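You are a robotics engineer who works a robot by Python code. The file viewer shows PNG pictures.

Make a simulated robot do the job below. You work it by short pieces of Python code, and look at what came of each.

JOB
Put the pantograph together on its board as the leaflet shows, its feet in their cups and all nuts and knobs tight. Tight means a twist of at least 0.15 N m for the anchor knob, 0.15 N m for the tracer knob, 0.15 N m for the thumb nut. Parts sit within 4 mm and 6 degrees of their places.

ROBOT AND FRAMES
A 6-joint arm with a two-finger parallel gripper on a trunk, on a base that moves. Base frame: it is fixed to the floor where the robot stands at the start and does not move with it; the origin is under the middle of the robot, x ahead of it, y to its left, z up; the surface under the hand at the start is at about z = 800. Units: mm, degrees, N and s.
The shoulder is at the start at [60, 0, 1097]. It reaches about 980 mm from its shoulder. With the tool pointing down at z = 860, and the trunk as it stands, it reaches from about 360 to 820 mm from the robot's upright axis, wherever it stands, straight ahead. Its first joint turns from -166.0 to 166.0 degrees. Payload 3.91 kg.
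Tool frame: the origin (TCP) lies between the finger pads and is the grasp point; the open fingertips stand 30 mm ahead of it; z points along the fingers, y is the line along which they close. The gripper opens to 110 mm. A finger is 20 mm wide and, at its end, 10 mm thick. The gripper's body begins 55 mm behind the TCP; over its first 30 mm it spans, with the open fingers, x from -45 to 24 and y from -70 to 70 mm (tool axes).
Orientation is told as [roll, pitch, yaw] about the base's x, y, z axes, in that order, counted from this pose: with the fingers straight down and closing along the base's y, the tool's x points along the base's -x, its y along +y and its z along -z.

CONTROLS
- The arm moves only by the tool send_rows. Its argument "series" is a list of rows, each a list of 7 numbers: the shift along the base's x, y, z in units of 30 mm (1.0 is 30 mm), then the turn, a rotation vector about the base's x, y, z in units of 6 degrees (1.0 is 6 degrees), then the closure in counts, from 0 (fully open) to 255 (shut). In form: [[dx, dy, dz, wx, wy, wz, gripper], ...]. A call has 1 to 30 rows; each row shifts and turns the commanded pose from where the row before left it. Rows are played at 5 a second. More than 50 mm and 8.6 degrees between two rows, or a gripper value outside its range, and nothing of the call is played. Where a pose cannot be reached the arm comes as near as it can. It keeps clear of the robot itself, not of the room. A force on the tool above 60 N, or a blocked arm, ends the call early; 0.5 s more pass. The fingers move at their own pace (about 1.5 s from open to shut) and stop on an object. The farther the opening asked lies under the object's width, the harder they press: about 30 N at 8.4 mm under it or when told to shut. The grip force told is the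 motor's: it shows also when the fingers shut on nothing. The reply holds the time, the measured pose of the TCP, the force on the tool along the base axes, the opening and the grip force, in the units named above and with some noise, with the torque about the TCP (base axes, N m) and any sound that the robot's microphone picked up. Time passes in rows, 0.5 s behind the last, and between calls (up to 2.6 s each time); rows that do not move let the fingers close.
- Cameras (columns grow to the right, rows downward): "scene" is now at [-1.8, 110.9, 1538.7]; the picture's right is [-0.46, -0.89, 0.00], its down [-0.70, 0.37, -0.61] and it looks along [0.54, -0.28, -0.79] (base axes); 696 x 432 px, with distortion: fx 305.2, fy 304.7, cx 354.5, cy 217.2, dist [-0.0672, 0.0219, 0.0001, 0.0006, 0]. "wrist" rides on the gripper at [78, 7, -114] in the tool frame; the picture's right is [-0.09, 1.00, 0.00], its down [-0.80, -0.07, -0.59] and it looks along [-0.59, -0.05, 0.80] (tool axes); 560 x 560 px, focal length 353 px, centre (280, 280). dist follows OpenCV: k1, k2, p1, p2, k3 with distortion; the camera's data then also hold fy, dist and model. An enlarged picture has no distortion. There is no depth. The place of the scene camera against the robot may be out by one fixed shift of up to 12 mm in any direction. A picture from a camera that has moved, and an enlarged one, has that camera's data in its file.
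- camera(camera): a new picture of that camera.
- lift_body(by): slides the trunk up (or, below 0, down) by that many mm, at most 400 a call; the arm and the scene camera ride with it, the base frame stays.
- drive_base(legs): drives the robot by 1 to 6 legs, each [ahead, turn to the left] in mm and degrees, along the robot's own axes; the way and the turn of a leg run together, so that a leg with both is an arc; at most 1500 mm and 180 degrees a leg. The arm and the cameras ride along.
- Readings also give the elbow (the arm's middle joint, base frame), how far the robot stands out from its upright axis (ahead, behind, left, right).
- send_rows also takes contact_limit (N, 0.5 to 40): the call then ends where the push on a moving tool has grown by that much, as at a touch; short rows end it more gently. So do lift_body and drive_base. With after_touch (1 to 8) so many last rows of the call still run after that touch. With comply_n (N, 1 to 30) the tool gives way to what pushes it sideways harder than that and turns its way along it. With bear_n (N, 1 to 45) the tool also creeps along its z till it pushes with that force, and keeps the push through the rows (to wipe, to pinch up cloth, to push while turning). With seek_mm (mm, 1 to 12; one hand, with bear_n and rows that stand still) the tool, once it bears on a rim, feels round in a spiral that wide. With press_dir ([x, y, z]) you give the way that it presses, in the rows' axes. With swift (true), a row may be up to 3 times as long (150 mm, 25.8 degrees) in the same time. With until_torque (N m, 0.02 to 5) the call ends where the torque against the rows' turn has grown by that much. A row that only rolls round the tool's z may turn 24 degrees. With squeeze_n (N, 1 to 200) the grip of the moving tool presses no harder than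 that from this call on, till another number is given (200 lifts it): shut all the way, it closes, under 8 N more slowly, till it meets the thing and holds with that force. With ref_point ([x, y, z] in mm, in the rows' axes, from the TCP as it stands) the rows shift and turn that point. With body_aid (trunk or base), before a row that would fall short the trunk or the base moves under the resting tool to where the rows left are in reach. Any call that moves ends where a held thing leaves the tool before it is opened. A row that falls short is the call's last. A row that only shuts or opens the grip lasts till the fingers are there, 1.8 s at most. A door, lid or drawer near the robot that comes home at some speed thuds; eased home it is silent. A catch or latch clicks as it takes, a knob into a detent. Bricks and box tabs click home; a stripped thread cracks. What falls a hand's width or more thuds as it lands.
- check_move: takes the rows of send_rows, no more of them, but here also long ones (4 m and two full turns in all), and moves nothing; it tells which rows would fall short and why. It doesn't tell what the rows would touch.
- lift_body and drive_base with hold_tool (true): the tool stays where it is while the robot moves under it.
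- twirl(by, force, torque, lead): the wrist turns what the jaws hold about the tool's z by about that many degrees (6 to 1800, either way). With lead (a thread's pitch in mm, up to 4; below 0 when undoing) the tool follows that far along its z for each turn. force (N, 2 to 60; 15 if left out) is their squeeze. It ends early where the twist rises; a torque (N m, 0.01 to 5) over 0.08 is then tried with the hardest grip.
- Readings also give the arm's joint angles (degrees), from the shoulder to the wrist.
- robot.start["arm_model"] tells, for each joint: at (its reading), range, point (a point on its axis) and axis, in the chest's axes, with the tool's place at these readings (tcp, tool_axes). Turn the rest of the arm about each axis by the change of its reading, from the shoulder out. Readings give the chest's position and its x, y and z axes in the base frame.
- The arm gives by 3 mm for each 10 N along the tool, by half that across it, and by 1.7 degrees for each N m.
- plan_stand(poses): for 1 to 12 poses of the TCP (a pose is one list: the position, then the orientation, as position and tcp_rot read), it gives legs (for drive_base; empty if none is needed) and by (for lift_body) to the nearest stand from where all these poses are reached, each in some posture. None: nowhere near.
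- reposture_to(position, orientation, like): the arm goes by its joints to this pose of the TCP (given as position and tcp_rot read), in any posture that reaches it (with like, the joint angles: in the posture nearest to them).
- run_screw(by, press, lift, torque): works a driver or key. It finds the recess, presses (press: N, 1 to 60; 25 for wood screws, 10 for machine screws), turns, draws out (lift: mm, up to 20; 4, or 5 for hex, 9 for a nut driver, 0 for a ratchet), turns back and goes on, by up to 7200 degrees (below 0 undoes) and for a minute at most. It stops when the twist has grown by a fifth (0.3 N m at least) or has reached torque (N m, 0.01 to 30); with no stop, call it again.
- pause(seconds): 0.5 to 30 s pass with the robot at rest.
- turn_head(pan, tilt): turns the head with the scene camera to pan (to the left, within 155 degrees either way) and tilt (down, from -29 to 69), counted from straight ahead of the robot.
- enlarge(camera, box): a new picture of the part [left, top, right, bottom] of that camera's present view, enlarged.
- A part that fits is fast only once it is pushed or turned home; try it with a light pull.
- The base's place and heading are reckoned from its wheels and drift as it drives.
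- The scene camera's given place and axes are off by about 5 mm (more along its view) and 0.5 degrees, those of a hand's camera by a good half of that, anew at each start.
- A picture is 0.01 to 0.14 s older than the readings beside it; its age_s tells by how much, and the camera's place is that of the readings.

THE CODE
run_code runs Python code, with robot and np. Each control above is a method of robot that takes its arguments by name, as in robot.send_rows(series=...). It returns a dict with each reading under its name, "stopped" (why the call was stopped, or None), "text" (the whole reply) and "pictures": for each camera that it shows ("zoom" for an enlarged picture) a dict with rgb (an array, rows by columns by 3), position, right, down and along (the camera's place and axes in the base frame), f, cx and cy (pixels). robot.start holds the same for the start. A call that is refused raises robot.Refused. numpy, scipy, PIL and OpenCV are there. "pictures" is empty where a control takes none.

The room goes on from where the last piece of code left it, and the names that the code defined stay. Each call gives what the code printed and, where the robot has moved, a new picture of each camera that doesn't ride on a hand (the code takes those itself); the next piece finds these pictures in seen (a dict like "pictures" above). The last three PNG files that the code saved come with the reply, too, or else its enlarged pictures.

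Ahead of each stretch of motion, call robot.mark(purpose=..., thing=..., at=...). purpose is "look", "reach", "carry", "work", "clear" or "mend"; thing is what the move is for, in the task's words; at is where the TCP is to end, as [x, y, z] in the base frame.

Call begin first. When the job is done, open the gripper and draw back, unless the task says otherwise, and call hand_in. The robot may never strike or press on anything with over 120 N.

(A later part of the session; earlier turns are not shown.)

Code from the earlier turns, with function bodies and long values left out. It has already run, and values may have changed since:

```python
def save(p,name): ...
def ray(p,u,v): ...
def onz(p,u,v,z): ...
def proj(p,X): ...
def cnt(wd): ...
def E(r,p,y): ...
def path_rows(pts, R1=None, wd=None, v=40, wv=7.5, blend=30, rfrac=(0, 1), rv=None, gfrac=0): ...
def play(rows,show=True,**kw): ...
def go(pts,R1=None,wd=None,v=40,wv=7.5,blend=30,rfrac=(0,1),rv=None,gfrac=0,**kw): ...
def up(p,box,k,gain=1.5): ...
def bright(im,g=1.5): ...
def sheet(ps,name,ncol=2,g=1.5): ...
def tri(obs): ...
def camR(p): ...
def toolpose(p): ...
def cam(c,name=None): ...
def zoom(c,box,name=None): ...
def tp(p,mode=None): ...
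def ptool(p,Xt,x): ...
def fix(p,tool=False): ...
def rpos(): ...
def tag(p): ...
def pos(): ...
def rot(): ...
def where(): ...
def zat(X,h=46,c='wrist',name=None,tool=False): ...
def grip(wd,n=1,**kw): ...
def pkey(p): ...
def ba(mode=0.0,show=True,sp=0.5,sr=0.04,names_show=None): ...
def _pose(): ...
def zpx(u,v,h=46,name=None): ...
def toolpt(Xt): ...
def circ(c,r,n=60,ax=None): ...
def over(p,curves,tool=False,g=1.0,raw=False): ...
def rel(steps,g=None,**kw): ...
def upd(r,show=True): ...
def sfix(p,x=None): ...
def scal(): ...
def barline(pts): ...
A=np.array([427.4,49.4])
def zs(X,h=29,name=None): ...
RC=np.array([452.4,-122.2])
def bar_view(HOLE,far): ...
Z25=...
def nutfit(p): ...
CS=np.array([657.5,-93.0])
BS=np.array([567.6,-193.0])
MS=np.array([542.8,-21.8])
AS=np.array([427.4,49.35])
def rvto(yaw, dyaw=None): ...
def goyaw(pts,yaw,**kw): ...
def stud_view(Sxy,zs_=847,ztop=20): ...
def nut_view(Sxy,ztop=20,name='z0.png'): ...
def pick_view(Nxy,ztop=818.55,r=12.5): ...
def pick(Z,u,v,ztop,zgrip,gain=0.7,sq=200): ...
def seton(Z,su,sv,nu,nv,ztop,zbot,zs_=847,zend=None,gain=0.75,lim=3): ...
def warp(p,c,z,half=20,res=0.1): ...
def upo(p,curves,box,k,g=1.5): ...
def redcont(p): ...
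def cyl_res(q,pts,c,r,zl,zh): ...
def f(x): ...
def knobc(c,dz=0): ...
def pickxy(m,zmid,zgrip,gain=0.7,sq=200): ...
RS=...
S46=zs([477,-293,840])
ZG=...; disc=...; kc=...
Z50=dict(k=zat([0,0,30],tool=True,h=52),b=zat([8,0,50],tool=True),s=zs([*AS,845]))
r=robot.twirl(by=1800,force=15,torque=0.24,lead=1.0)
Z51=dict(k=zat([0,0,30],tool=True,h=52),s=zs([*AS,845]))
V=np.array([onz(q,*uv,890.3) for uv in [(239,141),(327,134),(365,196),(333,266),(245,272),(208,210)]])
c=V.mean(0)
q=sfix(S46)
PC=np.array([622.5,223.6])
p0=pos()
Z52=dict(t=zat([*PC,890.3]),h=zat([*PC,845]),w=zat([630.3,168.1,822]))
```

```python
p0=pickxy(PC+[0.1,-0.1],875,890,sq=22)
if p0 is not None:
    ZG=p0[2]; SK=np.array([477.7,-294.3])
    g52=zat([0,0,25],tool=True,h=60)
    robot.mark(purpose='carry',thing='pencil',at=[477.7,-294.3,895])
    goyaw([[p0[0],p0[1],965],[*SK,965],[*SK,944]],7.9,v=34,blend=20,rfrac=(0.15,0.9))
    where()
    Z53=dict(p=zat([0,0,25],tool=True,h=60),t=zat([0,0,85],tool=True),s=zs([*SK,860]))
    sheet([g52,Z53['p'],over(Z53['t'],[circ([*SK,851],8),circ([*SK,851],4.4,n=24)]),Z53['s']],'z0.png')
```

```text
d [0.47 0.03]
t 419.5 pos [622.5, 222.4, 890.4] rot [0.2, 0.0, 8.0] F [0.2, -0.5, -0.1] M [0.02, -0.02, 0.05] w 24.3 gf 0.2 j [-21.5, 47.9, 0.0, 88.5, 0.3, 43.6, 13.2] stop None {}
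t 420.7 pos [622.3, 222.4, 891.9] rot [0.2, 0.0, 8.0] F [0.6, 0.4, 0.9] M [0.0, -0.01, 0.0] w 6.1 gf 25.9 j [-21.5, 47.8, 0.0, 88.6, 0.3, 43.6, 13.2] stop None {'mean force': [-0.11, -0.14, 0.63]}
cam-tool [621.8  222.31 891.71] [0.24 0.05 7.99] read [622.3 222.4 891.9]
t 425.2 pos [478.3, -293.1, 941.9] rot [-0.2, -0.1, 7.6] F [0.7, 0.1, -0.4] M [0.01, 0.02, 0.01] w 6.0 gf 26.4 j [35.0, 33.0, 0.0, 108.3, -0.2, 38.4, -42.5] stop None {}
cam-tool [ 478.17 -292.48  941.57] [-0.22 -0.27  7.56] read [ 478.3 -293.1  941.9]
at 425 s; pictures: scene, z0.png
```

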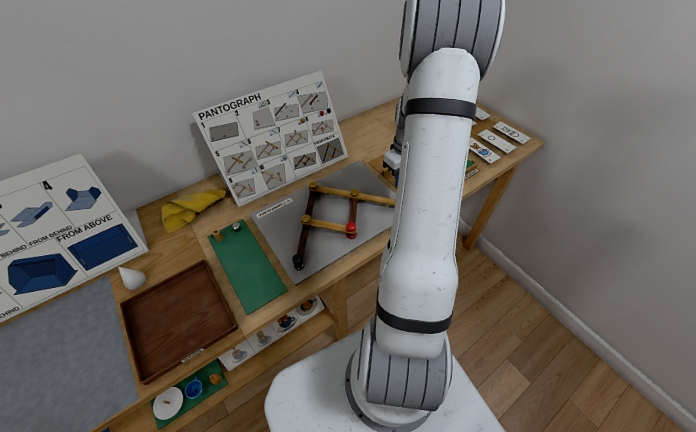

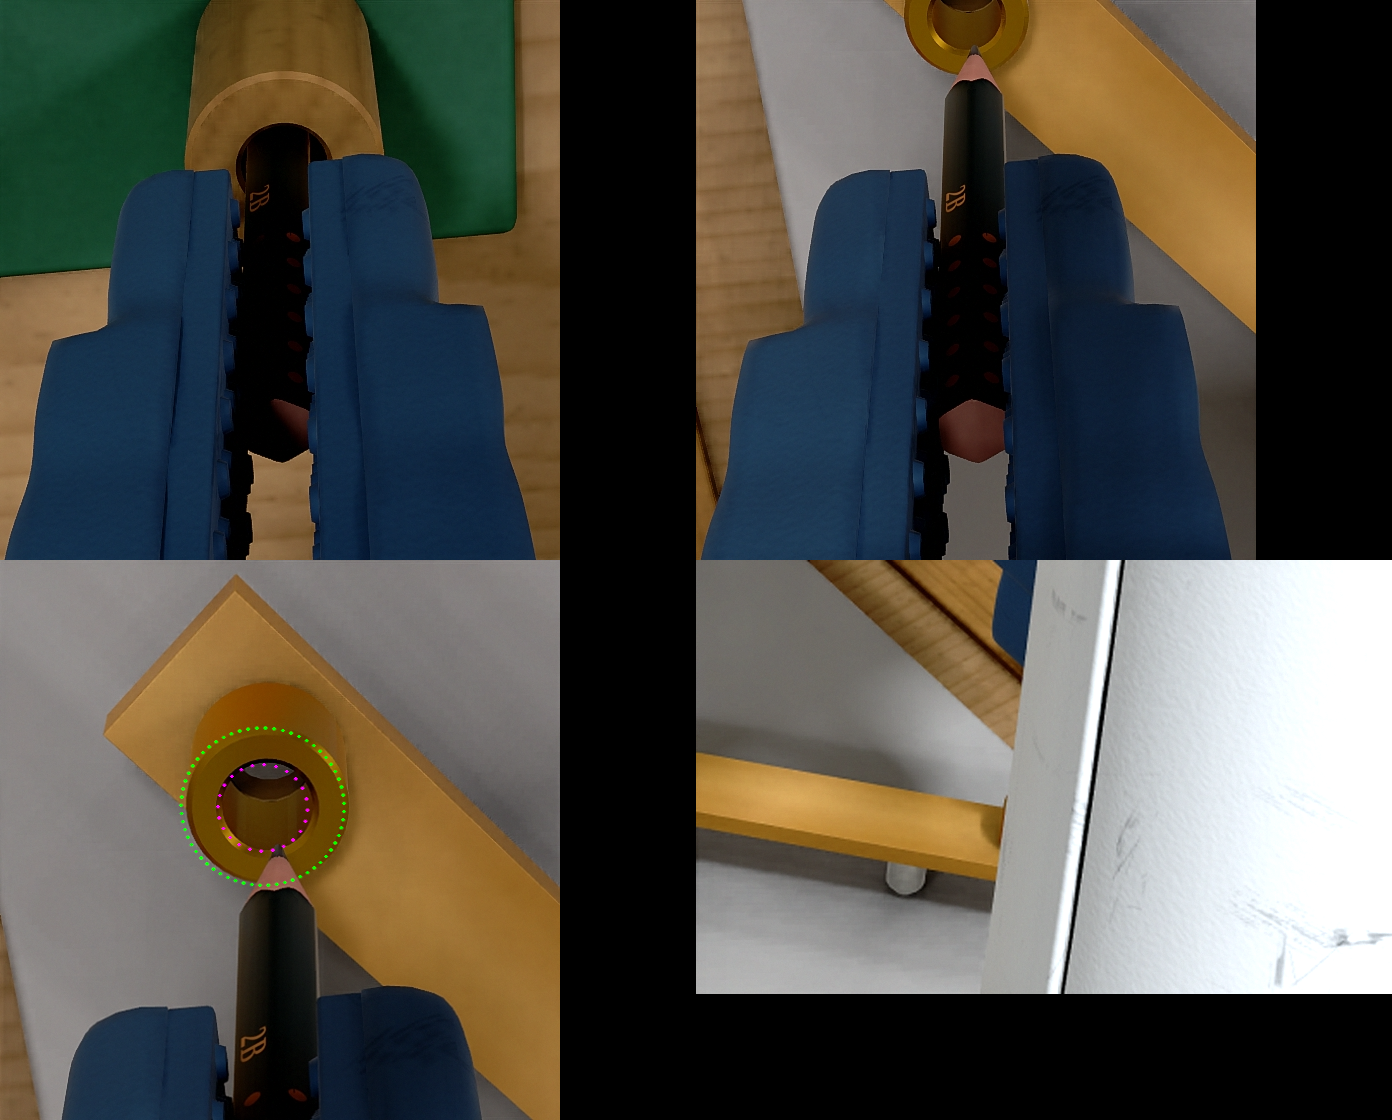

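```python
top=onz(fix(Z53['p'],True),279,431,ZG-890.3); print('top',top)
q=fix(Z53['t'],True)
for z in (80,82,84,86): print(z,onz(q,278,286,z))
sk=onz(fix(Z53['t']),268,247.5,850.5); print('socket',sk, np.linalg.norm(onz(fix(Z53['t']),186,247,850)-onz(fix(Z53['t']),350,243,850)),'bore',np.linalg.norm(onz(fix(Z53['t']),223,247,850)-onz(fix(Z53['t']),313,243,850)))
print('tip',toolpt([top[0],0,84]))
```

```text
top [-1.14 -0.06  1.41]
80 [ 1.34  0.16 80.  ]
82 [ 0.54  0.09 82.  ]
84 [-0.27  0.01 84.  ]
86 [-1.07 -0.06 86.  ]
socket [ 477.83 -293.73  850.5 ] 16.17571353994513 bore 8.88438339475316
tip [ 479.72 -292.59  857.57]
at 425 s; pictures: none, as the robot has not moved
```

```python
r=rel([(-1.3,-1.05,-3,0.12,0.15,0),(0,0,-4),(0,0,-4),(0,0,-3),(0,0,-3),(0,0,-3),(0,0,-4),(0,0,-4),(0,0,-4),(0,0,-4),(0,0,-3),(0,0,-2),(0,0,-1.2),(0,0,-1),(0,0,-1),(0,0,-1)],contact_limit=3)
where(); print('tip',toolpt([-1,0,85.5]))
Z54=dict(p=zat([0,0,25],tool=True,h=60),t=zat([0,0,62],tool=True))
sheet([Z54['p'],Z54['t']],'z0.png')
```

```text
t 428.8 pos [476.5, -295.2, 896.9] rot [-0.2, -0.1, 7.6] F [-0.2, 0.2, -0.5] M [0.0, 0.02, 0.01] w 6.0 gf 25.8 j [35.3, 37.8, 0.0, 108.8, -0.2, 33.2, -42.7] stop None {}
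cam-tool [ 475.8  -294.4   897.74] [-0.29 -0.11  7.53] read [ 476.5 -295.2  896.9]
tip [ 477.02 -294.68  812.24]
at 429 s; pictures: scene, z0.png
```

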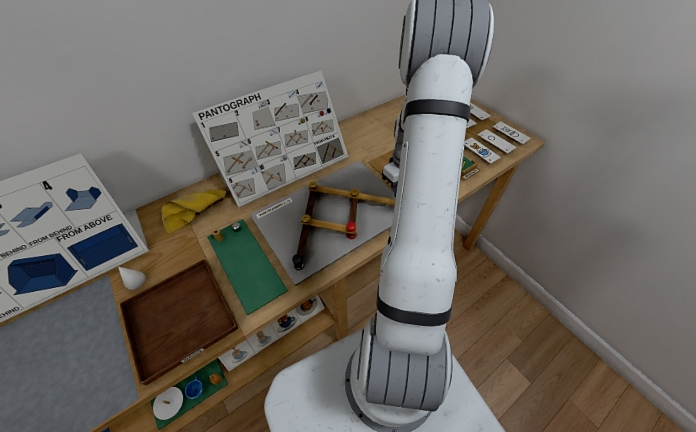

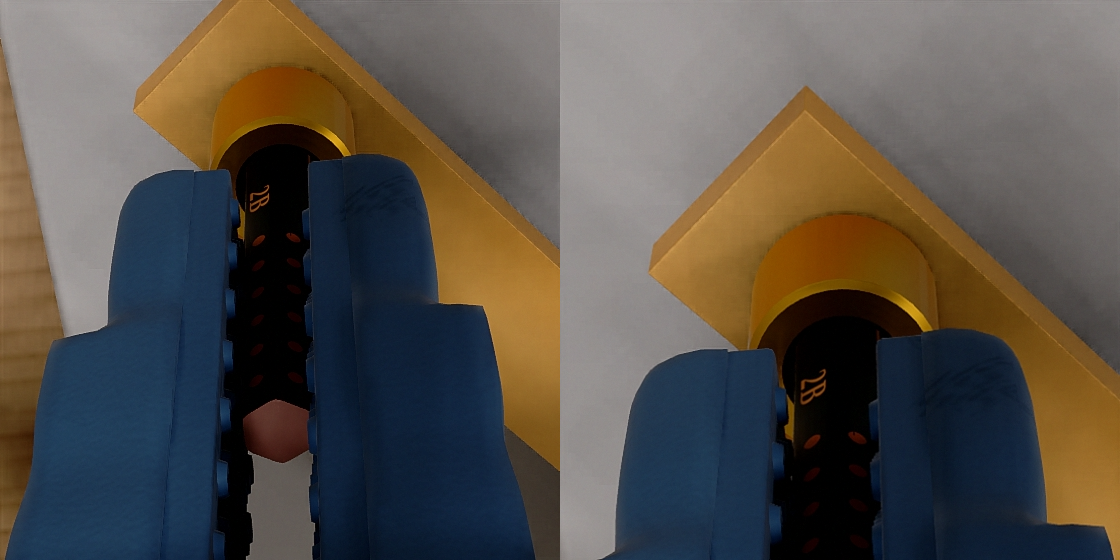

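```python
robot.mark(purpose='clear',thing='pencil',at=[476,-294,945])
grip(34)
Z55=dict(p=zat([0,0,25],tool=True,h=60),t=zat([0,0,3],tool=True),s=zat([0,0,50],tool=True))
WT=np.array([630.5,168.3])
robot.mark(purpose='reach',thing='pencil weight',at=[630.5,168.3,840])
p0=where()
goyaw([[p0[0],p0[1],965],[*WT,905],[*WT,864]],30,v=40,blend=26,rfrac=(0.14,0.9))
where()
Z56=zat([*WT,818]); S56=dict(a=zs([*SK,870]),b=zs([*SK,830]))
def wc(c,zt=825): return [circ([*c,zt],9,n=36),circ([*c,zt-2],11,n=36),circ([*c,zt-19],11,n=36)]
sheet([Z55['p'],Z55['t'],Z55['s'],over(Z56,wc(WT))],'z0.png')
sheet(S56.values(),'z1.png')
```

```text
t 429.8 pos [476.7, -295.2, 896.6] rot [-0.2, -0.1, 7.6] F [0.4, 0.4, 0.0] M [0.01, -0.01, -0.02] w 34.1 gf 0.0 j [35.3, 37.8, 0.0, 108.8, -0.2, 33.2, -42.6] stop None {'mean force': [0.23, 0.4, -0.16]}
cam-tool [ 475.97 -294.39  897.36] [-0.28 -0.1   7.53] read [ 476.7 -295.2  896.6]
t 433.6 pos [632.5, 166.9, 862.4] rot [0.3, 0.2, 30.4] F [0.1, -0.6, 0.6] M [0.0, 0.02, 0.01] w 34.1 gf 0.1 j [-16.3, 49.6, 0.0, 90.3, 0.4, 40.3, -14.4] stop None {}
cam-tool [631.69 168.2  863.08] [ 0.25  0.02 30.39] read [632.5 166.9 862.4]
at 434 s; pictures: scene, z0.png, z1.png
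```

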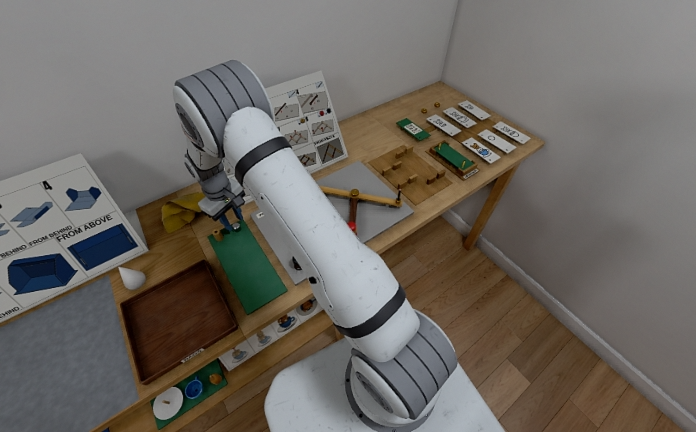

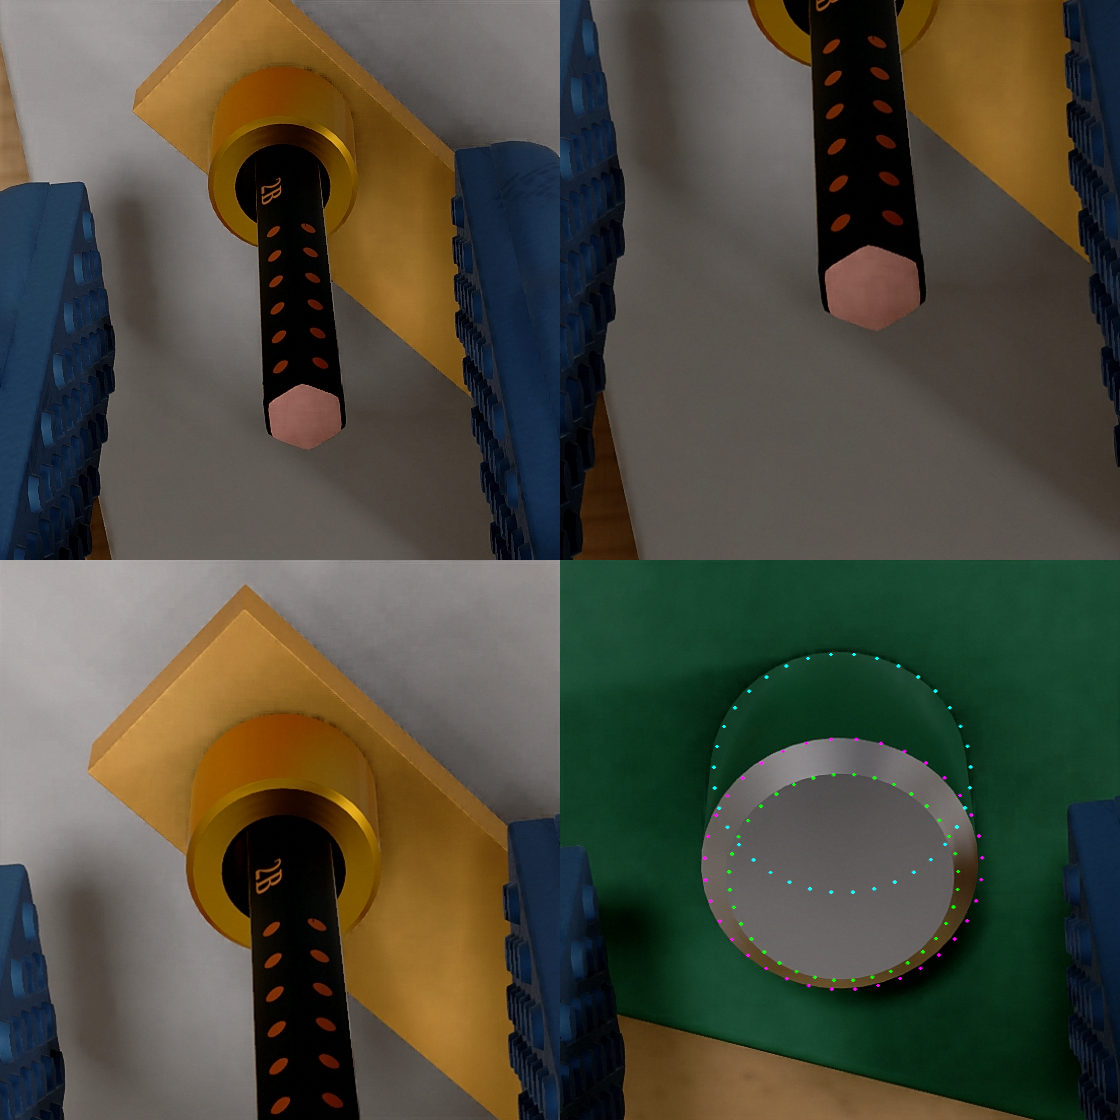

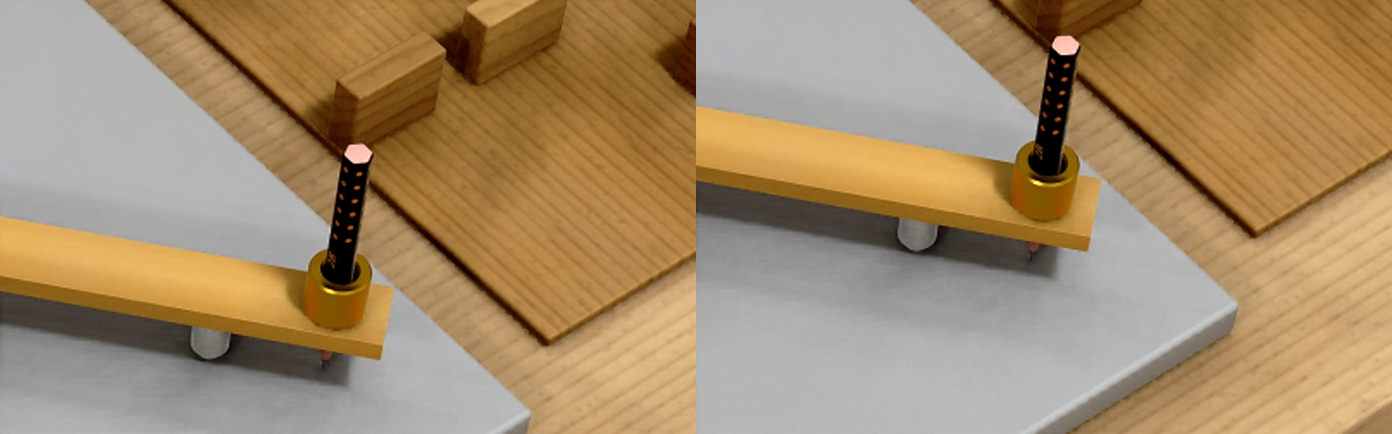

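```python
PT,e=tri([(fix(Z55['t']),312,288),(sfix(S56['a']),358,153.5)]); print(PT,e,onz(fix(Z55['t']),312,288,895.3),onz(sfix(S56['a']),358,153.5,895.3),'tip',onz(sfix(S56['a']),324,367,812))
PT=onz(fix(Z55['t']),312,288,895.3)
uv=proj(fix(Z56),[*WT,825])+[-3,-1]; m=onz(fix(Z56),*uv,825)[:2]
p0=pickxy(m,817,840,sq=200)
if p0 is not None:
    ZG=p0[2]
    robot.mark(purpose='carry',thing='pencil weight',at=[float(PT[0]),float(PT[1]),917])
    goyaw([[p0[0],p0[1],900],[520,-160,960],[*PT[:2],960],[*PT[:2],936]],7.7,v=38,blend=24,rfrac=(0.12,0.9))
    where()
    Z57=dict(k=zat([0,0,28],tool=True,h=52),b=zat([0,0,65],tool=True),s=zs([*PT[:2],895]))
    zt=ZG-825; kc=[circ([0,0,zt],9,n=36),circ([0,0,zt+2],11,n=36),circ([0,0,zt+19],11,n=36)]
    sheet([over(Z57['k'],kc,tool=True),Z57['b'],Z57['s']],'z0.png')
```

```text
[ 475.82 -292.18  896.05] [0.27 0.27] [ 476.01 -292.17  895.3 ] [ 476.7  -292.73  895.3 ] tip [ 477.94 -294.94  812.  ]
d [-1.11 -0.23]
t 435.0 pos [630.4, 168.1, 841.3] rot [0.3, 0.2, 30.4] F [-0.8, -0.7, -0.4] M [-0.03, -0.01, 0.0] w 34.1 gf 0.2 j [-16.2, 51.9, 0.0, 90.2, 0.4, 38.0, -14.5] stop None {}
t 435.8 pos [630.5, 168.2, 841.1] rot [0.3, 0.2, 30.4] F [0.2, -0.9, -0.4] M [0.02, -0.03, -0.03] w 20.6 gf 29.5 j [-16.2, 52.0, 0.0, 90.1, 0.4, 38.0, -14.5] stop None {'mean force': [0.04, 0.12, 0.01]}
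cam-tool [630.75 168.29 840.14] [ 0.31  0.03 30.34] read [630.5 168.2 841.1]
t 439.6 pos [475.4, -295.1, 936.2] rot [-0.2, 0.1, 7.6] F [0.0, 1.6, -0.6] M [0.01, -0.01, 0.0] w 20.4 gf 29.8 j [35.3, 33.5, 0.0, 108.7, -0.3, 37.7, -42.7] stop None {}
cam-tool [ 476.16 -293.98  935.94] [-0.13 -0.06  7.59] read [ 475.4 -295.1  936.2]
at 440 s; pictures: scene, z0.png
```

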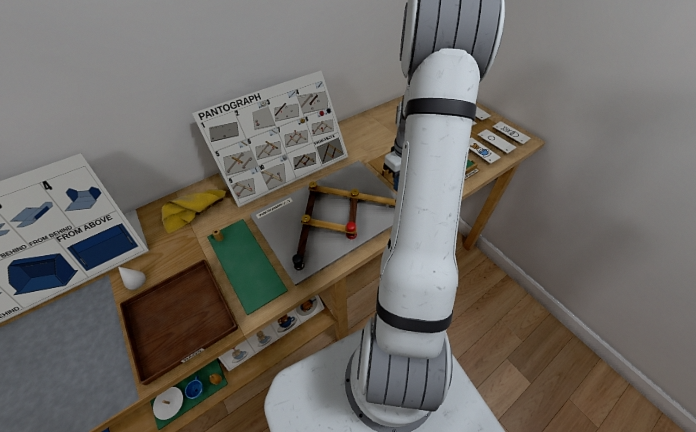

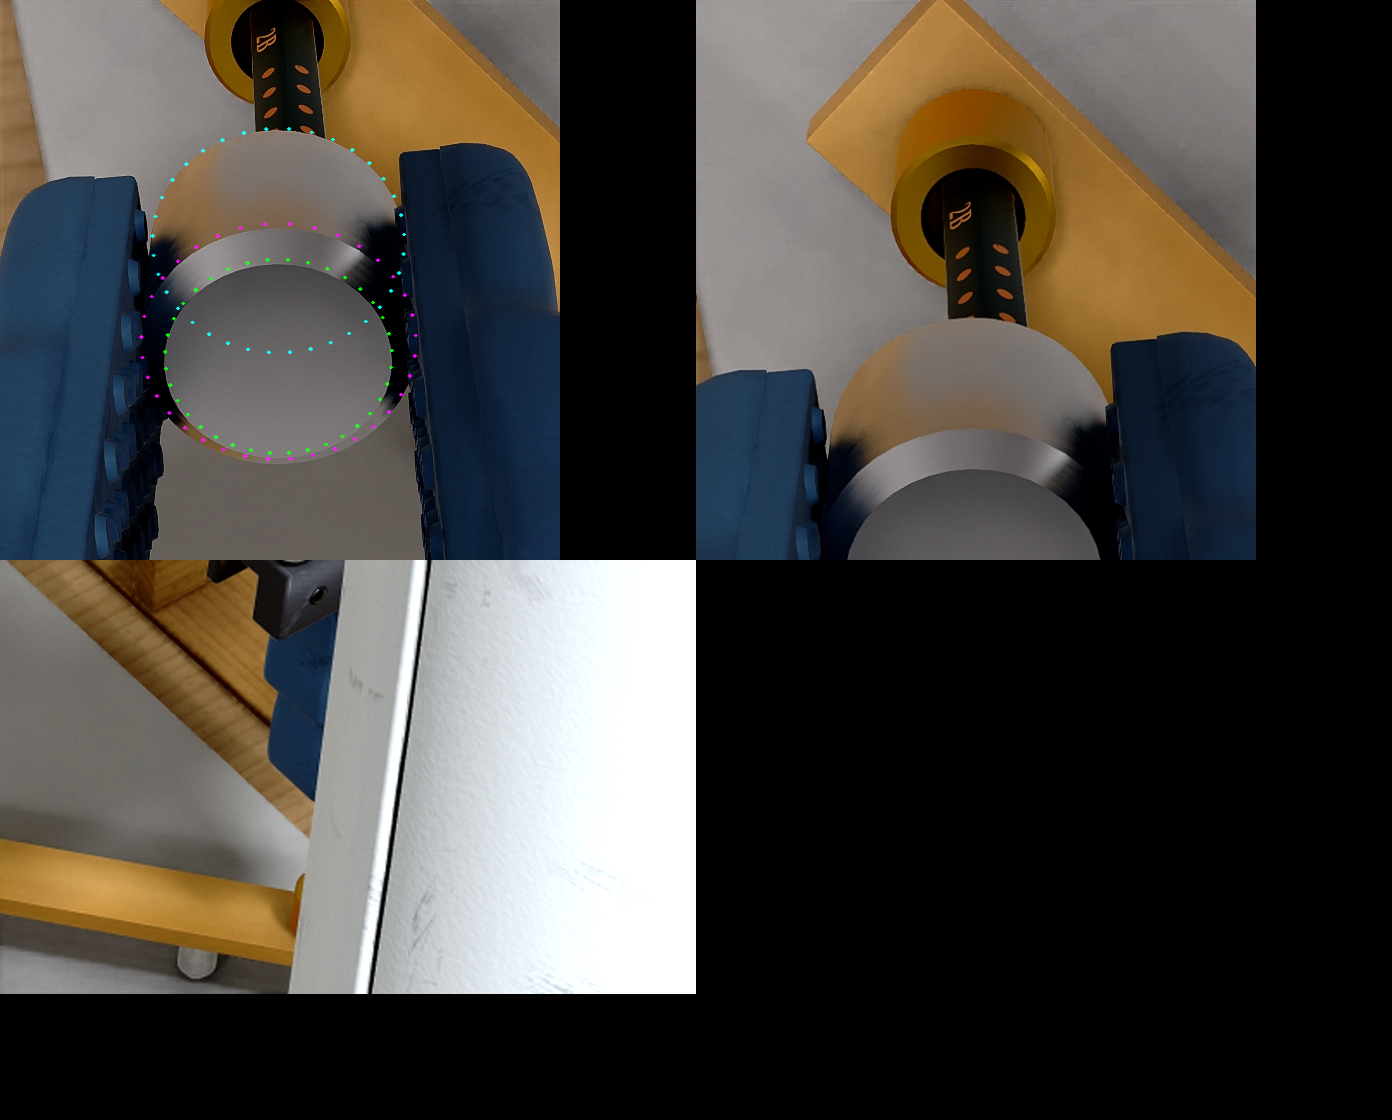

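```python
def sock(p,l,r_,vtop,vmid):
    q=fix(p); a=onz(q,l,vmid,850.5); b=onz(q,r_,vmid,850.5); rad=np.linalg.norm(a-b)/2; t=onz(q,(l+r_)/2,vtop,850.5); m=(a+b)/2
    return t+(m-t)/np.linalg.norm(m-t)*rad,rad
s1_,r1=sock(Z55['s'],222,346,255,312); s2_,r2=sock(Z57['b'],225,330,168,217); print(s1_,r1,s2_,r2)
PTn=PT+(s2_-s1_); wb=toolpt([-0.2,0,ZG-806]); print(PTn,wb,PTn-wb)
```

```text
[ 477.19 -294.05  850.5 ] 5.108212001212211 [ 478.95 -294.07  850.5 ] 5.10459669644536
[ 477.77 -292.19  895.3 ] [ 476.41 -294.03  901.8 ] [ 1.36  1.84 -6.5 ]
at 440 s; pictures: none, as the robot has not moved
```

```python
r=rel([(1.2,1.45,-2.5),(0,0,-2),(0,0,-1.3),(0,0,-1.2),(0,0,-1.2),(0,0,-1.3)]+[(0,0,-1.6)]*9,contact_limit=2.5)
where(); print('bottom',toolpt([-0.2,0,ZG-806]))
Z58=dict(k=zat([0,0,28],tool=True,h=52),b=zat([0,0,65],tool=True),s=zs([*PT[:2],895]))
sheet([over(Z58['k'],kc,tool=True),Z58['b']],'z0.png')
```

```text
t 442.7 pos [477.7, -292.7, 918.9] rot [-0.2, 0.1, 7.6] F [0.8, 0.0, 0.4] M [-0.03, 0.02, 0.02] w 20.4 gf 30.1 j [34.8, 35.4, 0.0, 108.8, -0.3, 35.7, -42.2] stop stopped in row 13: the force on the tool changed by as much as was asked; the commanded pose now lies on the row's line, as far along as the tool got {}
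cam-tool [ 477.65 -290.92  918.27] [-0.15  0.06  7.58] read [ 477.7 -292.7  918.9]
bottom [ 477.83 -290.99  884.13]
at 443 s; pictures: scene, z0.png
```

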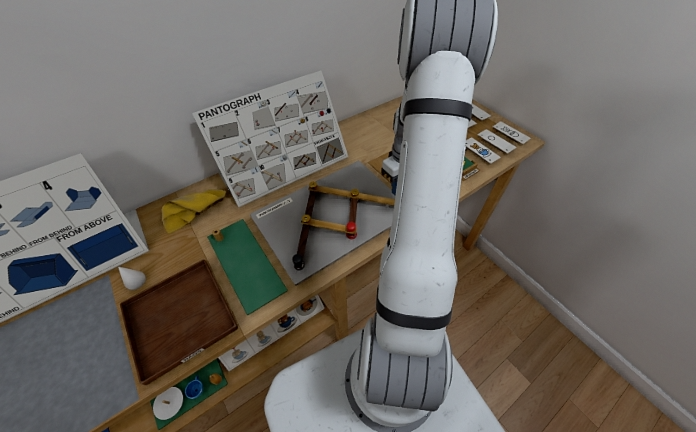

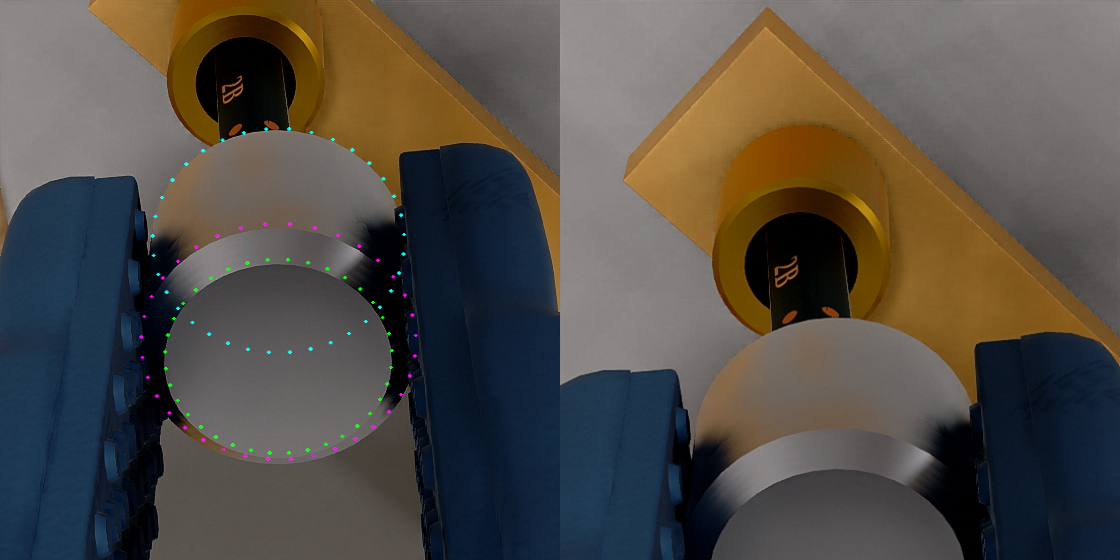

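```python
robot.mark(purpose='clear',thing='pencil weight',at=[480,-520,1000])
grip(45)
Z59=zat([0,0,28],tool=True,h=52)
p0=pos()
go([[p0[0],p0[1],990],[480,-520,1000]],v=36,blend=28)
where()
F=dict(A=zs([*AS,832]),M=zs([*MS,835]),C=zs([*CS,830]),B=zs([*BS,830]),R=zs([*RS,832]),P=zs([*SK,858]))
sheet(F.values(),'z0.png',g=1.7)
zoom('scene',[245,150,435,290],'z1.png')
sheet([over(Z59,kc,tool=True)],'z2.png',ncol=1)
```

```text
t 443.5 pos [477.8, -292.7, 918.6] rot [-0.2, 0.1, 7.6] F [0.2, 0.9, -1.0] M [0.01, 0.0, 0.0] w 45.2 gf 0.0 j [34.8, 35.4, 0.0, 108.8, -0.3, 35.7, -42.2] stop None {'mean force': [0.07, -0.04, 0.16]}
t 446.0 pos [479.0, -520.3, 1000.8] rot [-0.1, 0.1, 7.6] F [0.0, -0.2, -0.3] M [0.0, 0.01, -0.01] w 45.2 gf 0.1 j [51.1, 47.5, 0.0, 69.5, -0.1, 63.0, -58.6] stop None {}
cam-tool [ 479.34 -518.95 1000.08] [-0.08  0.01  7.58] read [ 479.  -520.3 1000.8]
at 446 s; pictures: scene, z0.png, z1.png, z2.png
```

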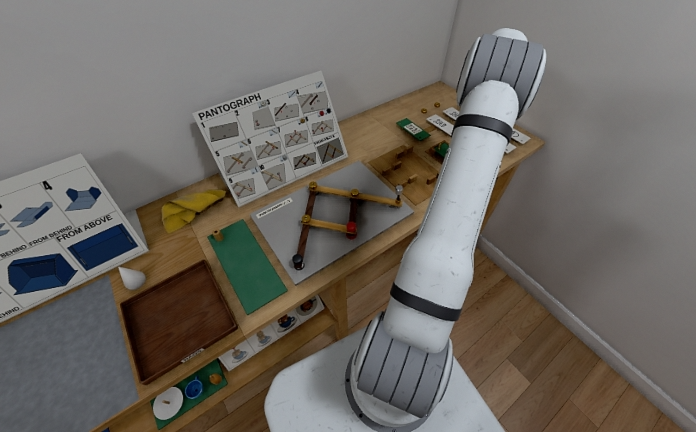

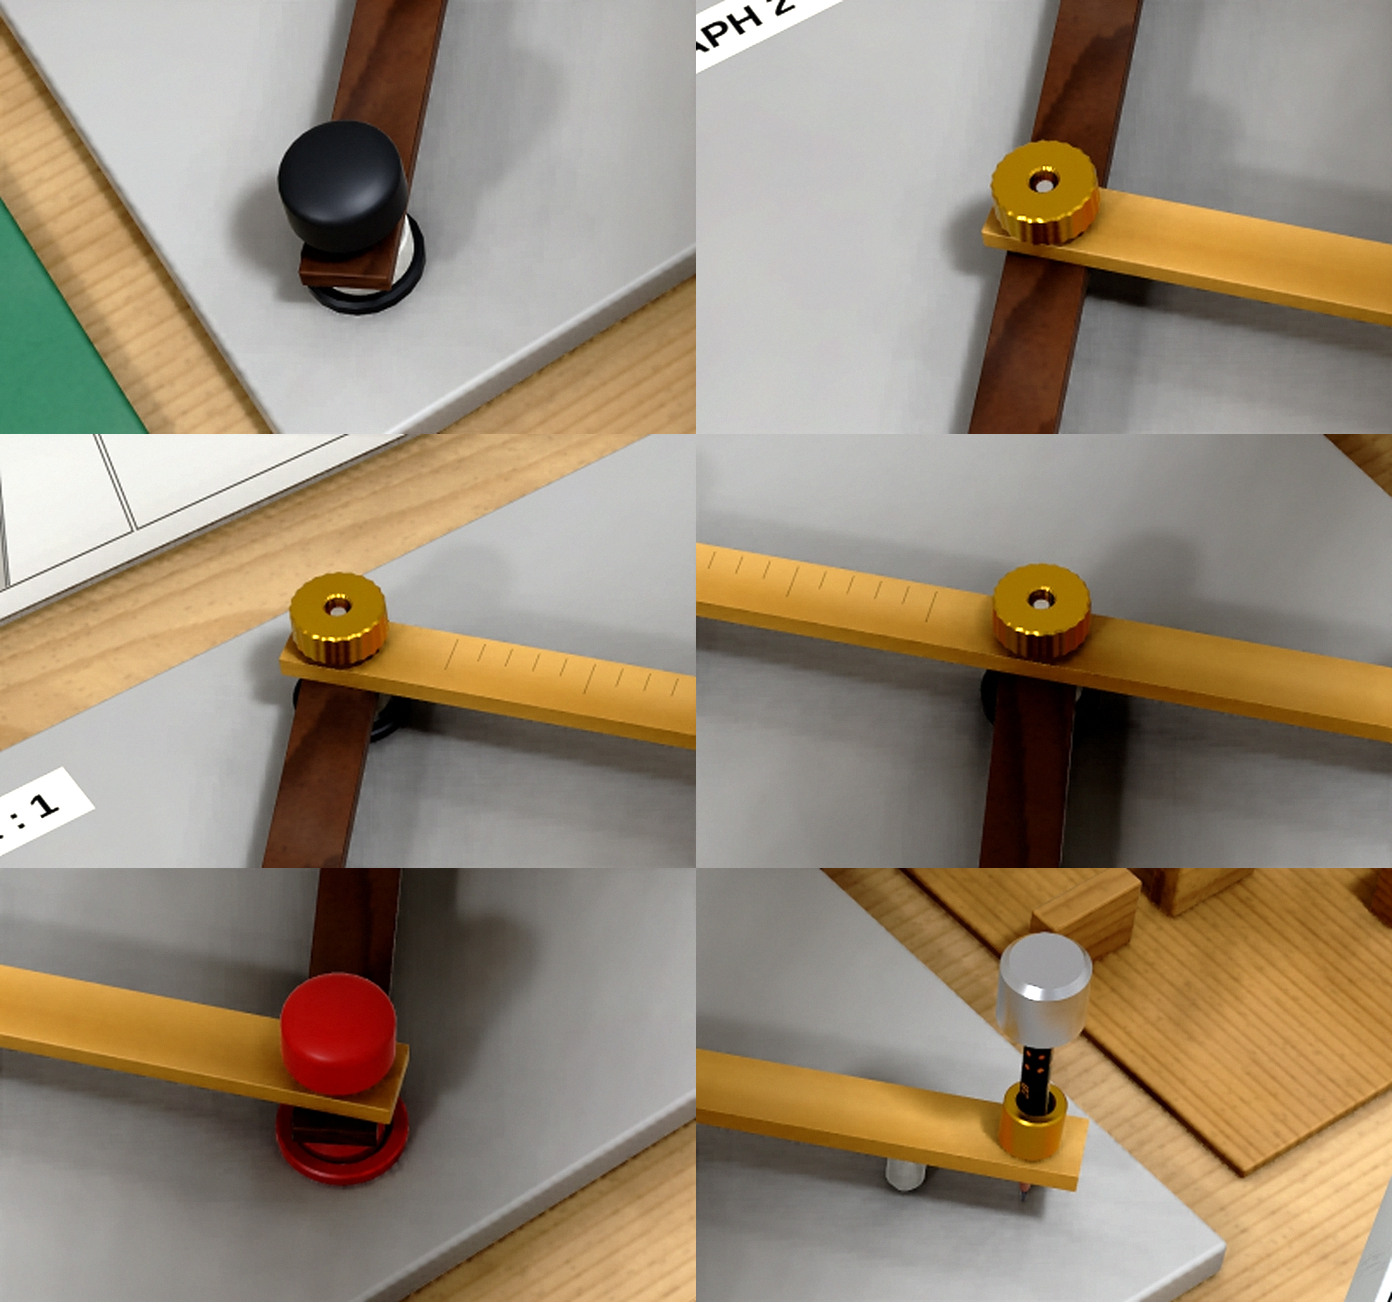

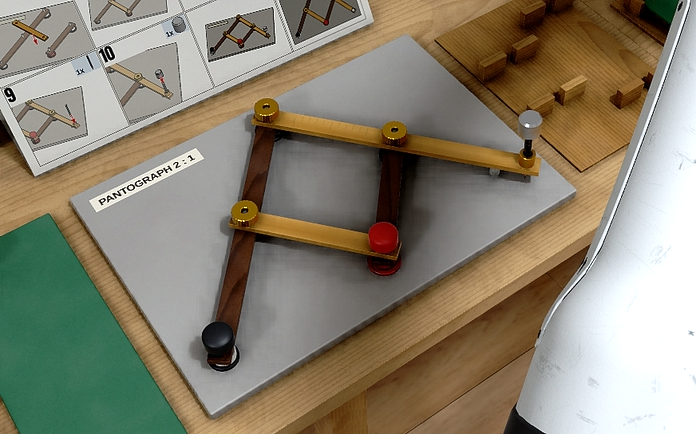

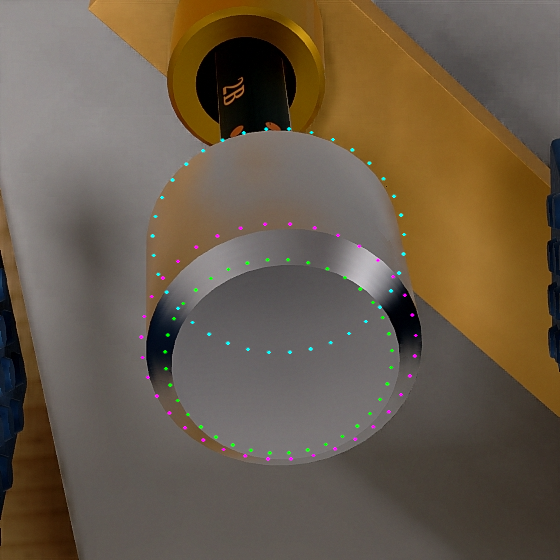

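```python
q=sfix(F['P']); wz=fix(Z59)
Wt,e=tri([(wz,286,364),(q,352,93)]); print('weight top',Wt,e)
sk,_=sock(Z59,196,297,37,82); wt=onz(wz,286,364,903.3); print('wrist: socket',sk,'weight top',wt,'offset',wt-sk)
a=onz(q,352,93,903.3); b=onz(q,339,236,850.5); c=onz(q,328,333,812); print('scene: top',a,'socket',b,'tip',c,'offset',a-b,'lean',np.degrees(np.arctan(np.linalg.norm((a-c)[:2])/91.3)))
J=dict(M=onz(sfix(F['M']),348,180,849.7),C=onz(sfix(F['C']),338,171,849.7),B=onz(sfix(F['B']),345,164,849.7)); print(J)
Cn=np.array([656.6,-92.4]);Bn=np.array([567.2,-193.0]); print('nominal',(A+Cn)/2,Cn,Bn,'socket',2*Bn-Cn, 'or',2*RC-A)
sheet([up(F['P'],[260,40,440,360],3,1),up(F['C'],[260,130,440,330],4,2.2),up(F['B'],[260,120,440,320],4,2.5)],'z0.png',ncol=3,g=1.4)
```

```text
weight top [ 477.46 -290.41  904.12] [0.04 0.04]
wrist: socket [ 477.63 -294.36  850.5 ] weight top [ 477.92 -290.39  903.3 ] offset [ 0.29  3.97 52.8 ]
scene: top [ 478.12 -290.92  903.3 ] socket [ 477.3  -293.96  850.5 ] tip [ 476.75 -295.52  812.  ] offset [ 0.82  3.04 52.8 ] lean 3.0043292273159397
{'M': array([541.43, -21.5 , 849.7 ]), 'C': array([656.15, -92.13, 849.7 ]), 'B': array([ 567.23, -193.1 ,  849.7 ])}
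nominal [542.  -21.5] [656.6 -92.4] [ 567.2 -193. ] socket [ 477.8 -293.6] or [ 477.4 -293.8]
at 446 s; pictures: none, as the robot has not moved
```

```python
robot.mark(purpose='mend',thing='pencil weight',at=[477.4,-295.2,918.5])
go([[477.4,-295.2,985],[477.4,-295.2,919]],v=34,blend=26)
where()
Z60=zat([0,0,40],tool=True,h=60)
sheet([over(Z60,[circ([477.4,-294.1,850.5],5.1,n=24)])],'z0.png',ncol=1)
```

```text
t 448.5 pos [477.2, -296.7, 919.3] rot [-0.2, 0.1, 7.6] F [0.8, -0.8, 0.0] M [0.02, 0.01, 0.01] w 45.2 gf 0.0 j [35.3, 35.5, 0.0, 108.4, -0.3, 36.0, -42.6] stop None {}
cam-tool [ 477.17 -295.33  918.57] [-0.24 -0.04  7.52] read [ 477.2 -296.7  919.3]
at 448 s; pictures: scene, z0.png
```

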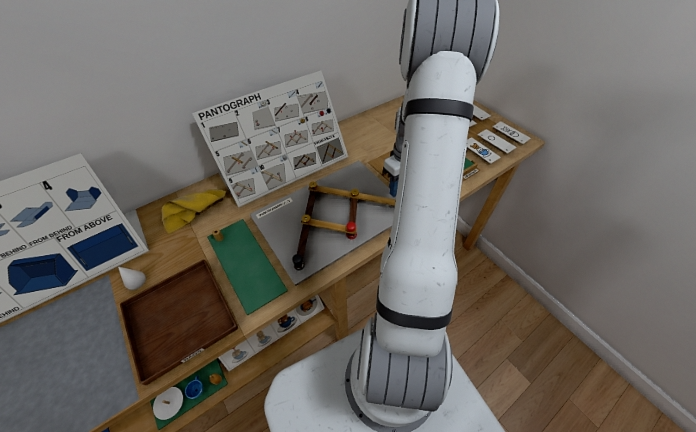

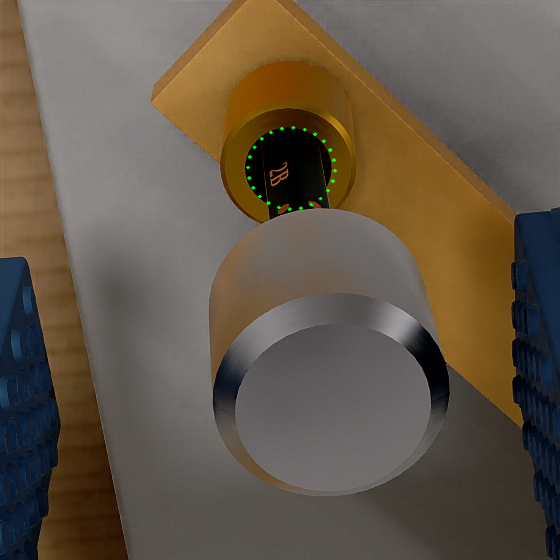

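```python
sk,_=sock(Z60,245,331,127,167); wt=onz(fix(Z60),333,410,903.3); print('before',wt-sk)
grip(0,squeeze_n=6)
where()
Z61=zat([0,0,40],tool=True,h=60)
sheet([Z61],'z0.png',ncol=1)
```

```text
before [ 0.31  4.1  52.8 ]
t 450.6 pos [477.7, -296.1, 919.7] rot [-0.2, 0.1, 7.6] F [-0.1, -0.2, 0.1] M [0.0, 0.03, -0.01] w 21.1 gf 7.7 j [35.2, 35.5, 0.0, 108.3, -0.3, 36.1, -42.5] stop None {'mean force': [-0.16, 0.09, 0.21]}
cam-tool [ 478.18 -295.24  918.23] [-0.16  0.06  7.59] read [ 477.7 -296.1  919.7]
at 451 s; pictures: scene, z0.png
```

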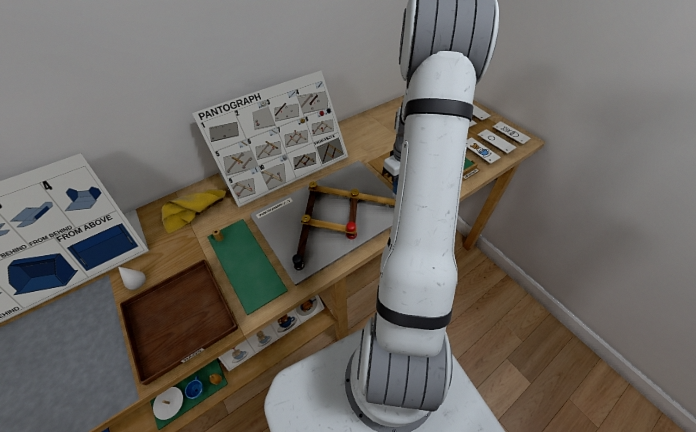

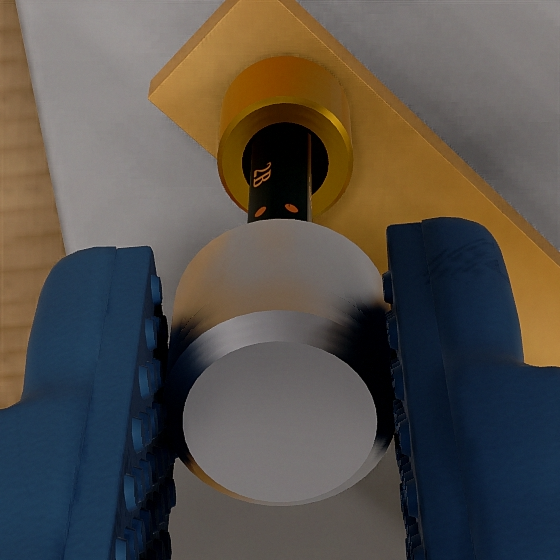

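```python
sk,_=sock(Z61,242,329,122,163); wt=onz(fix(Z61),280,424,903.3); print('held',wt-sk)
robot.mark(purpose='clear',thing='pencil weight',at=[480,-500,1000])
grip(45)
Z62=zat([0,0,40],tool=True,h=60)
sheet([Z62],'z0.png',ncol=1)
```

```text
held [ 2.59 -0.45 52.8 ]
t 451.6 pos [477.8, -296.2, 919.4] rot [-0.2, 0.1, 7.6] F [0.7, 1.4, 0.2] M [0.01, -0.02, -0.01] w 45.3 gf 0.1 j [35.2, 35.6, 0.0, 108.3, -0.3, 36.1, -42.5] stop None {'mean force': [-0.17, 0.11, 0.13]}
at 452 s; pictures: scene, z0.png
```

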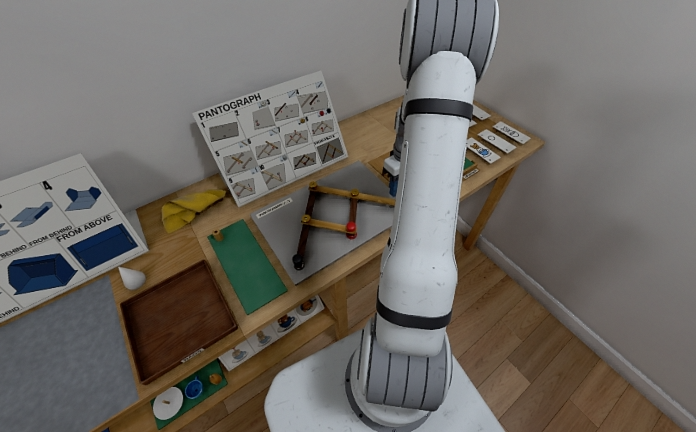

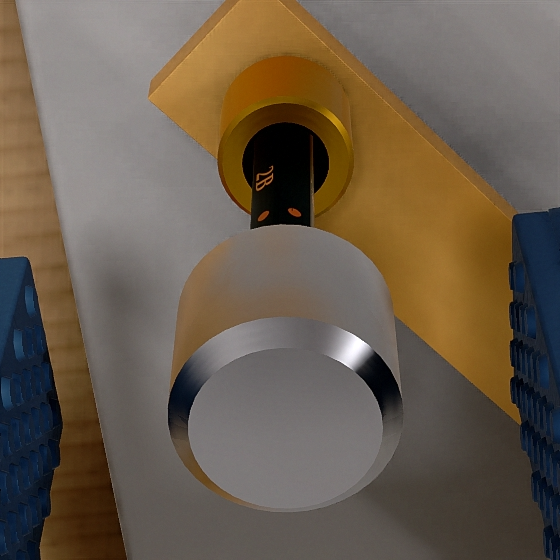

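```python
sk,_=sock(Z62,243,329,122,163); wt=onz(fix(Z62),286,430,904.1); print('wrist offset',wt-sk)
if np.linalg.norm((wt-sk)[:2])<3.2:
    p0=pos()
    go([[p0[0],p0[1],990],[480,-480,1000]],v=36,blend=28)
    F2=dict(P=zs([*SK,858]),R=zs([*RS,832]),C=zs([*CS,830]),B=zs([*BS,830]))
    sheet(F2.values(),'z0.png',g=1.9)
    zoom('scene',[245,150,435,290],'z1.png')
```

```text
wrist offset [ 2.72  0.05 53.6 ]
t 453.8 pos [478.5, -482.4, 1000.7] rot [-0.1, 0.1, 7.6] F [0.7, 0.3, -1.6] M [0.03, -0.02, 0.03] w 45.3 gf 0.0 j [49.0, 43.2, 0.0, 77.7, -0.2, 59.1, -56.5] stop None {}
at 454 s; pictures: scene, z0.png, z1.png
```

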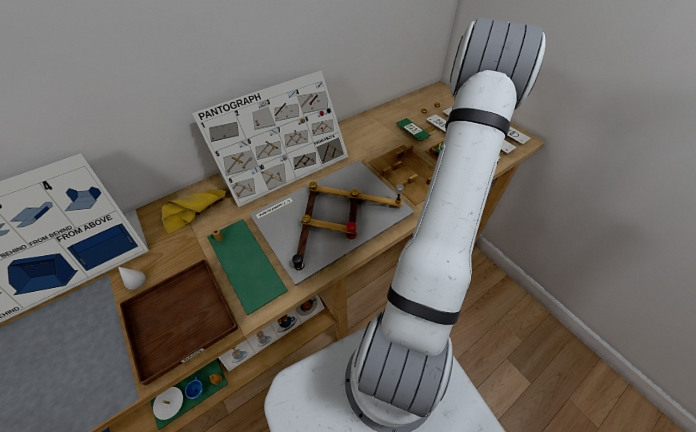

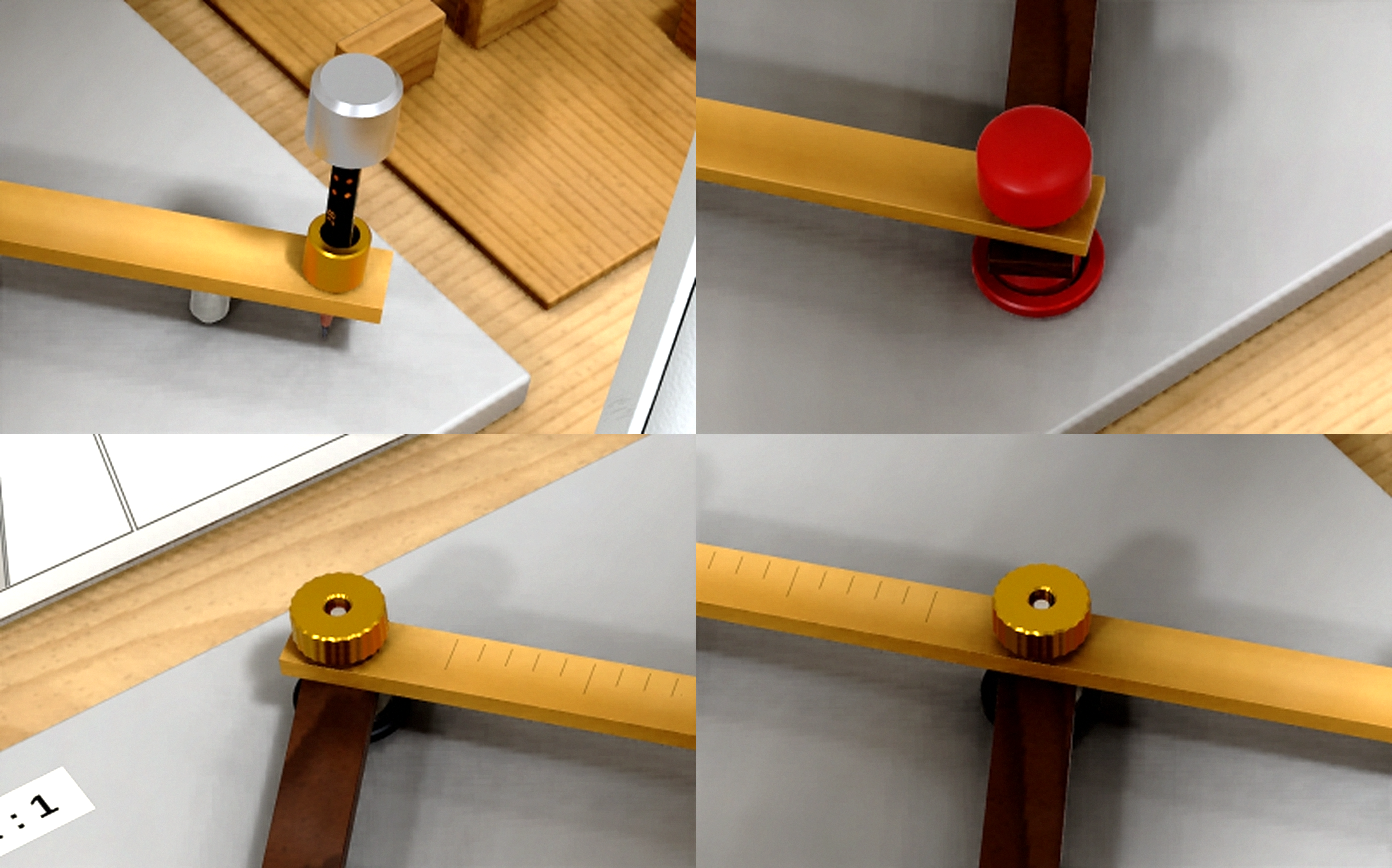

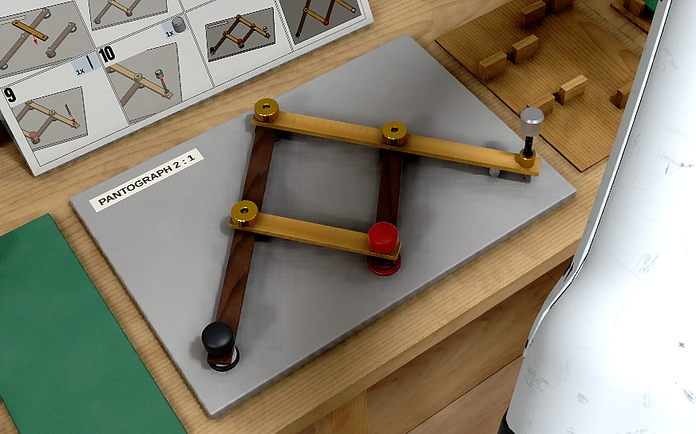

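```python
q=sfix(F2['P']); a=onz(q,358.5,80,904.1); b=onz(q,339,236,850.5); c=onz(q,325,337,812)
print('offset',a-b,np.linalg.norm((a-b)[:2]),'from nominal',np.linalg.norm(a[:2]-[477.6,-293.7]),'lean',np.degrees(np.arctan(np.linalg.norm((a-c)[:2])/92)))
```

```text
offset [ 3.12 -0.19 53.6 ] 3.1220959969416517 from nominal 2.864798411406937 lean 2.7624262362603234
at 454 s; pictures: none, as the robot has not moved
```

Request:
hand_in()

```text
Handed in.
```

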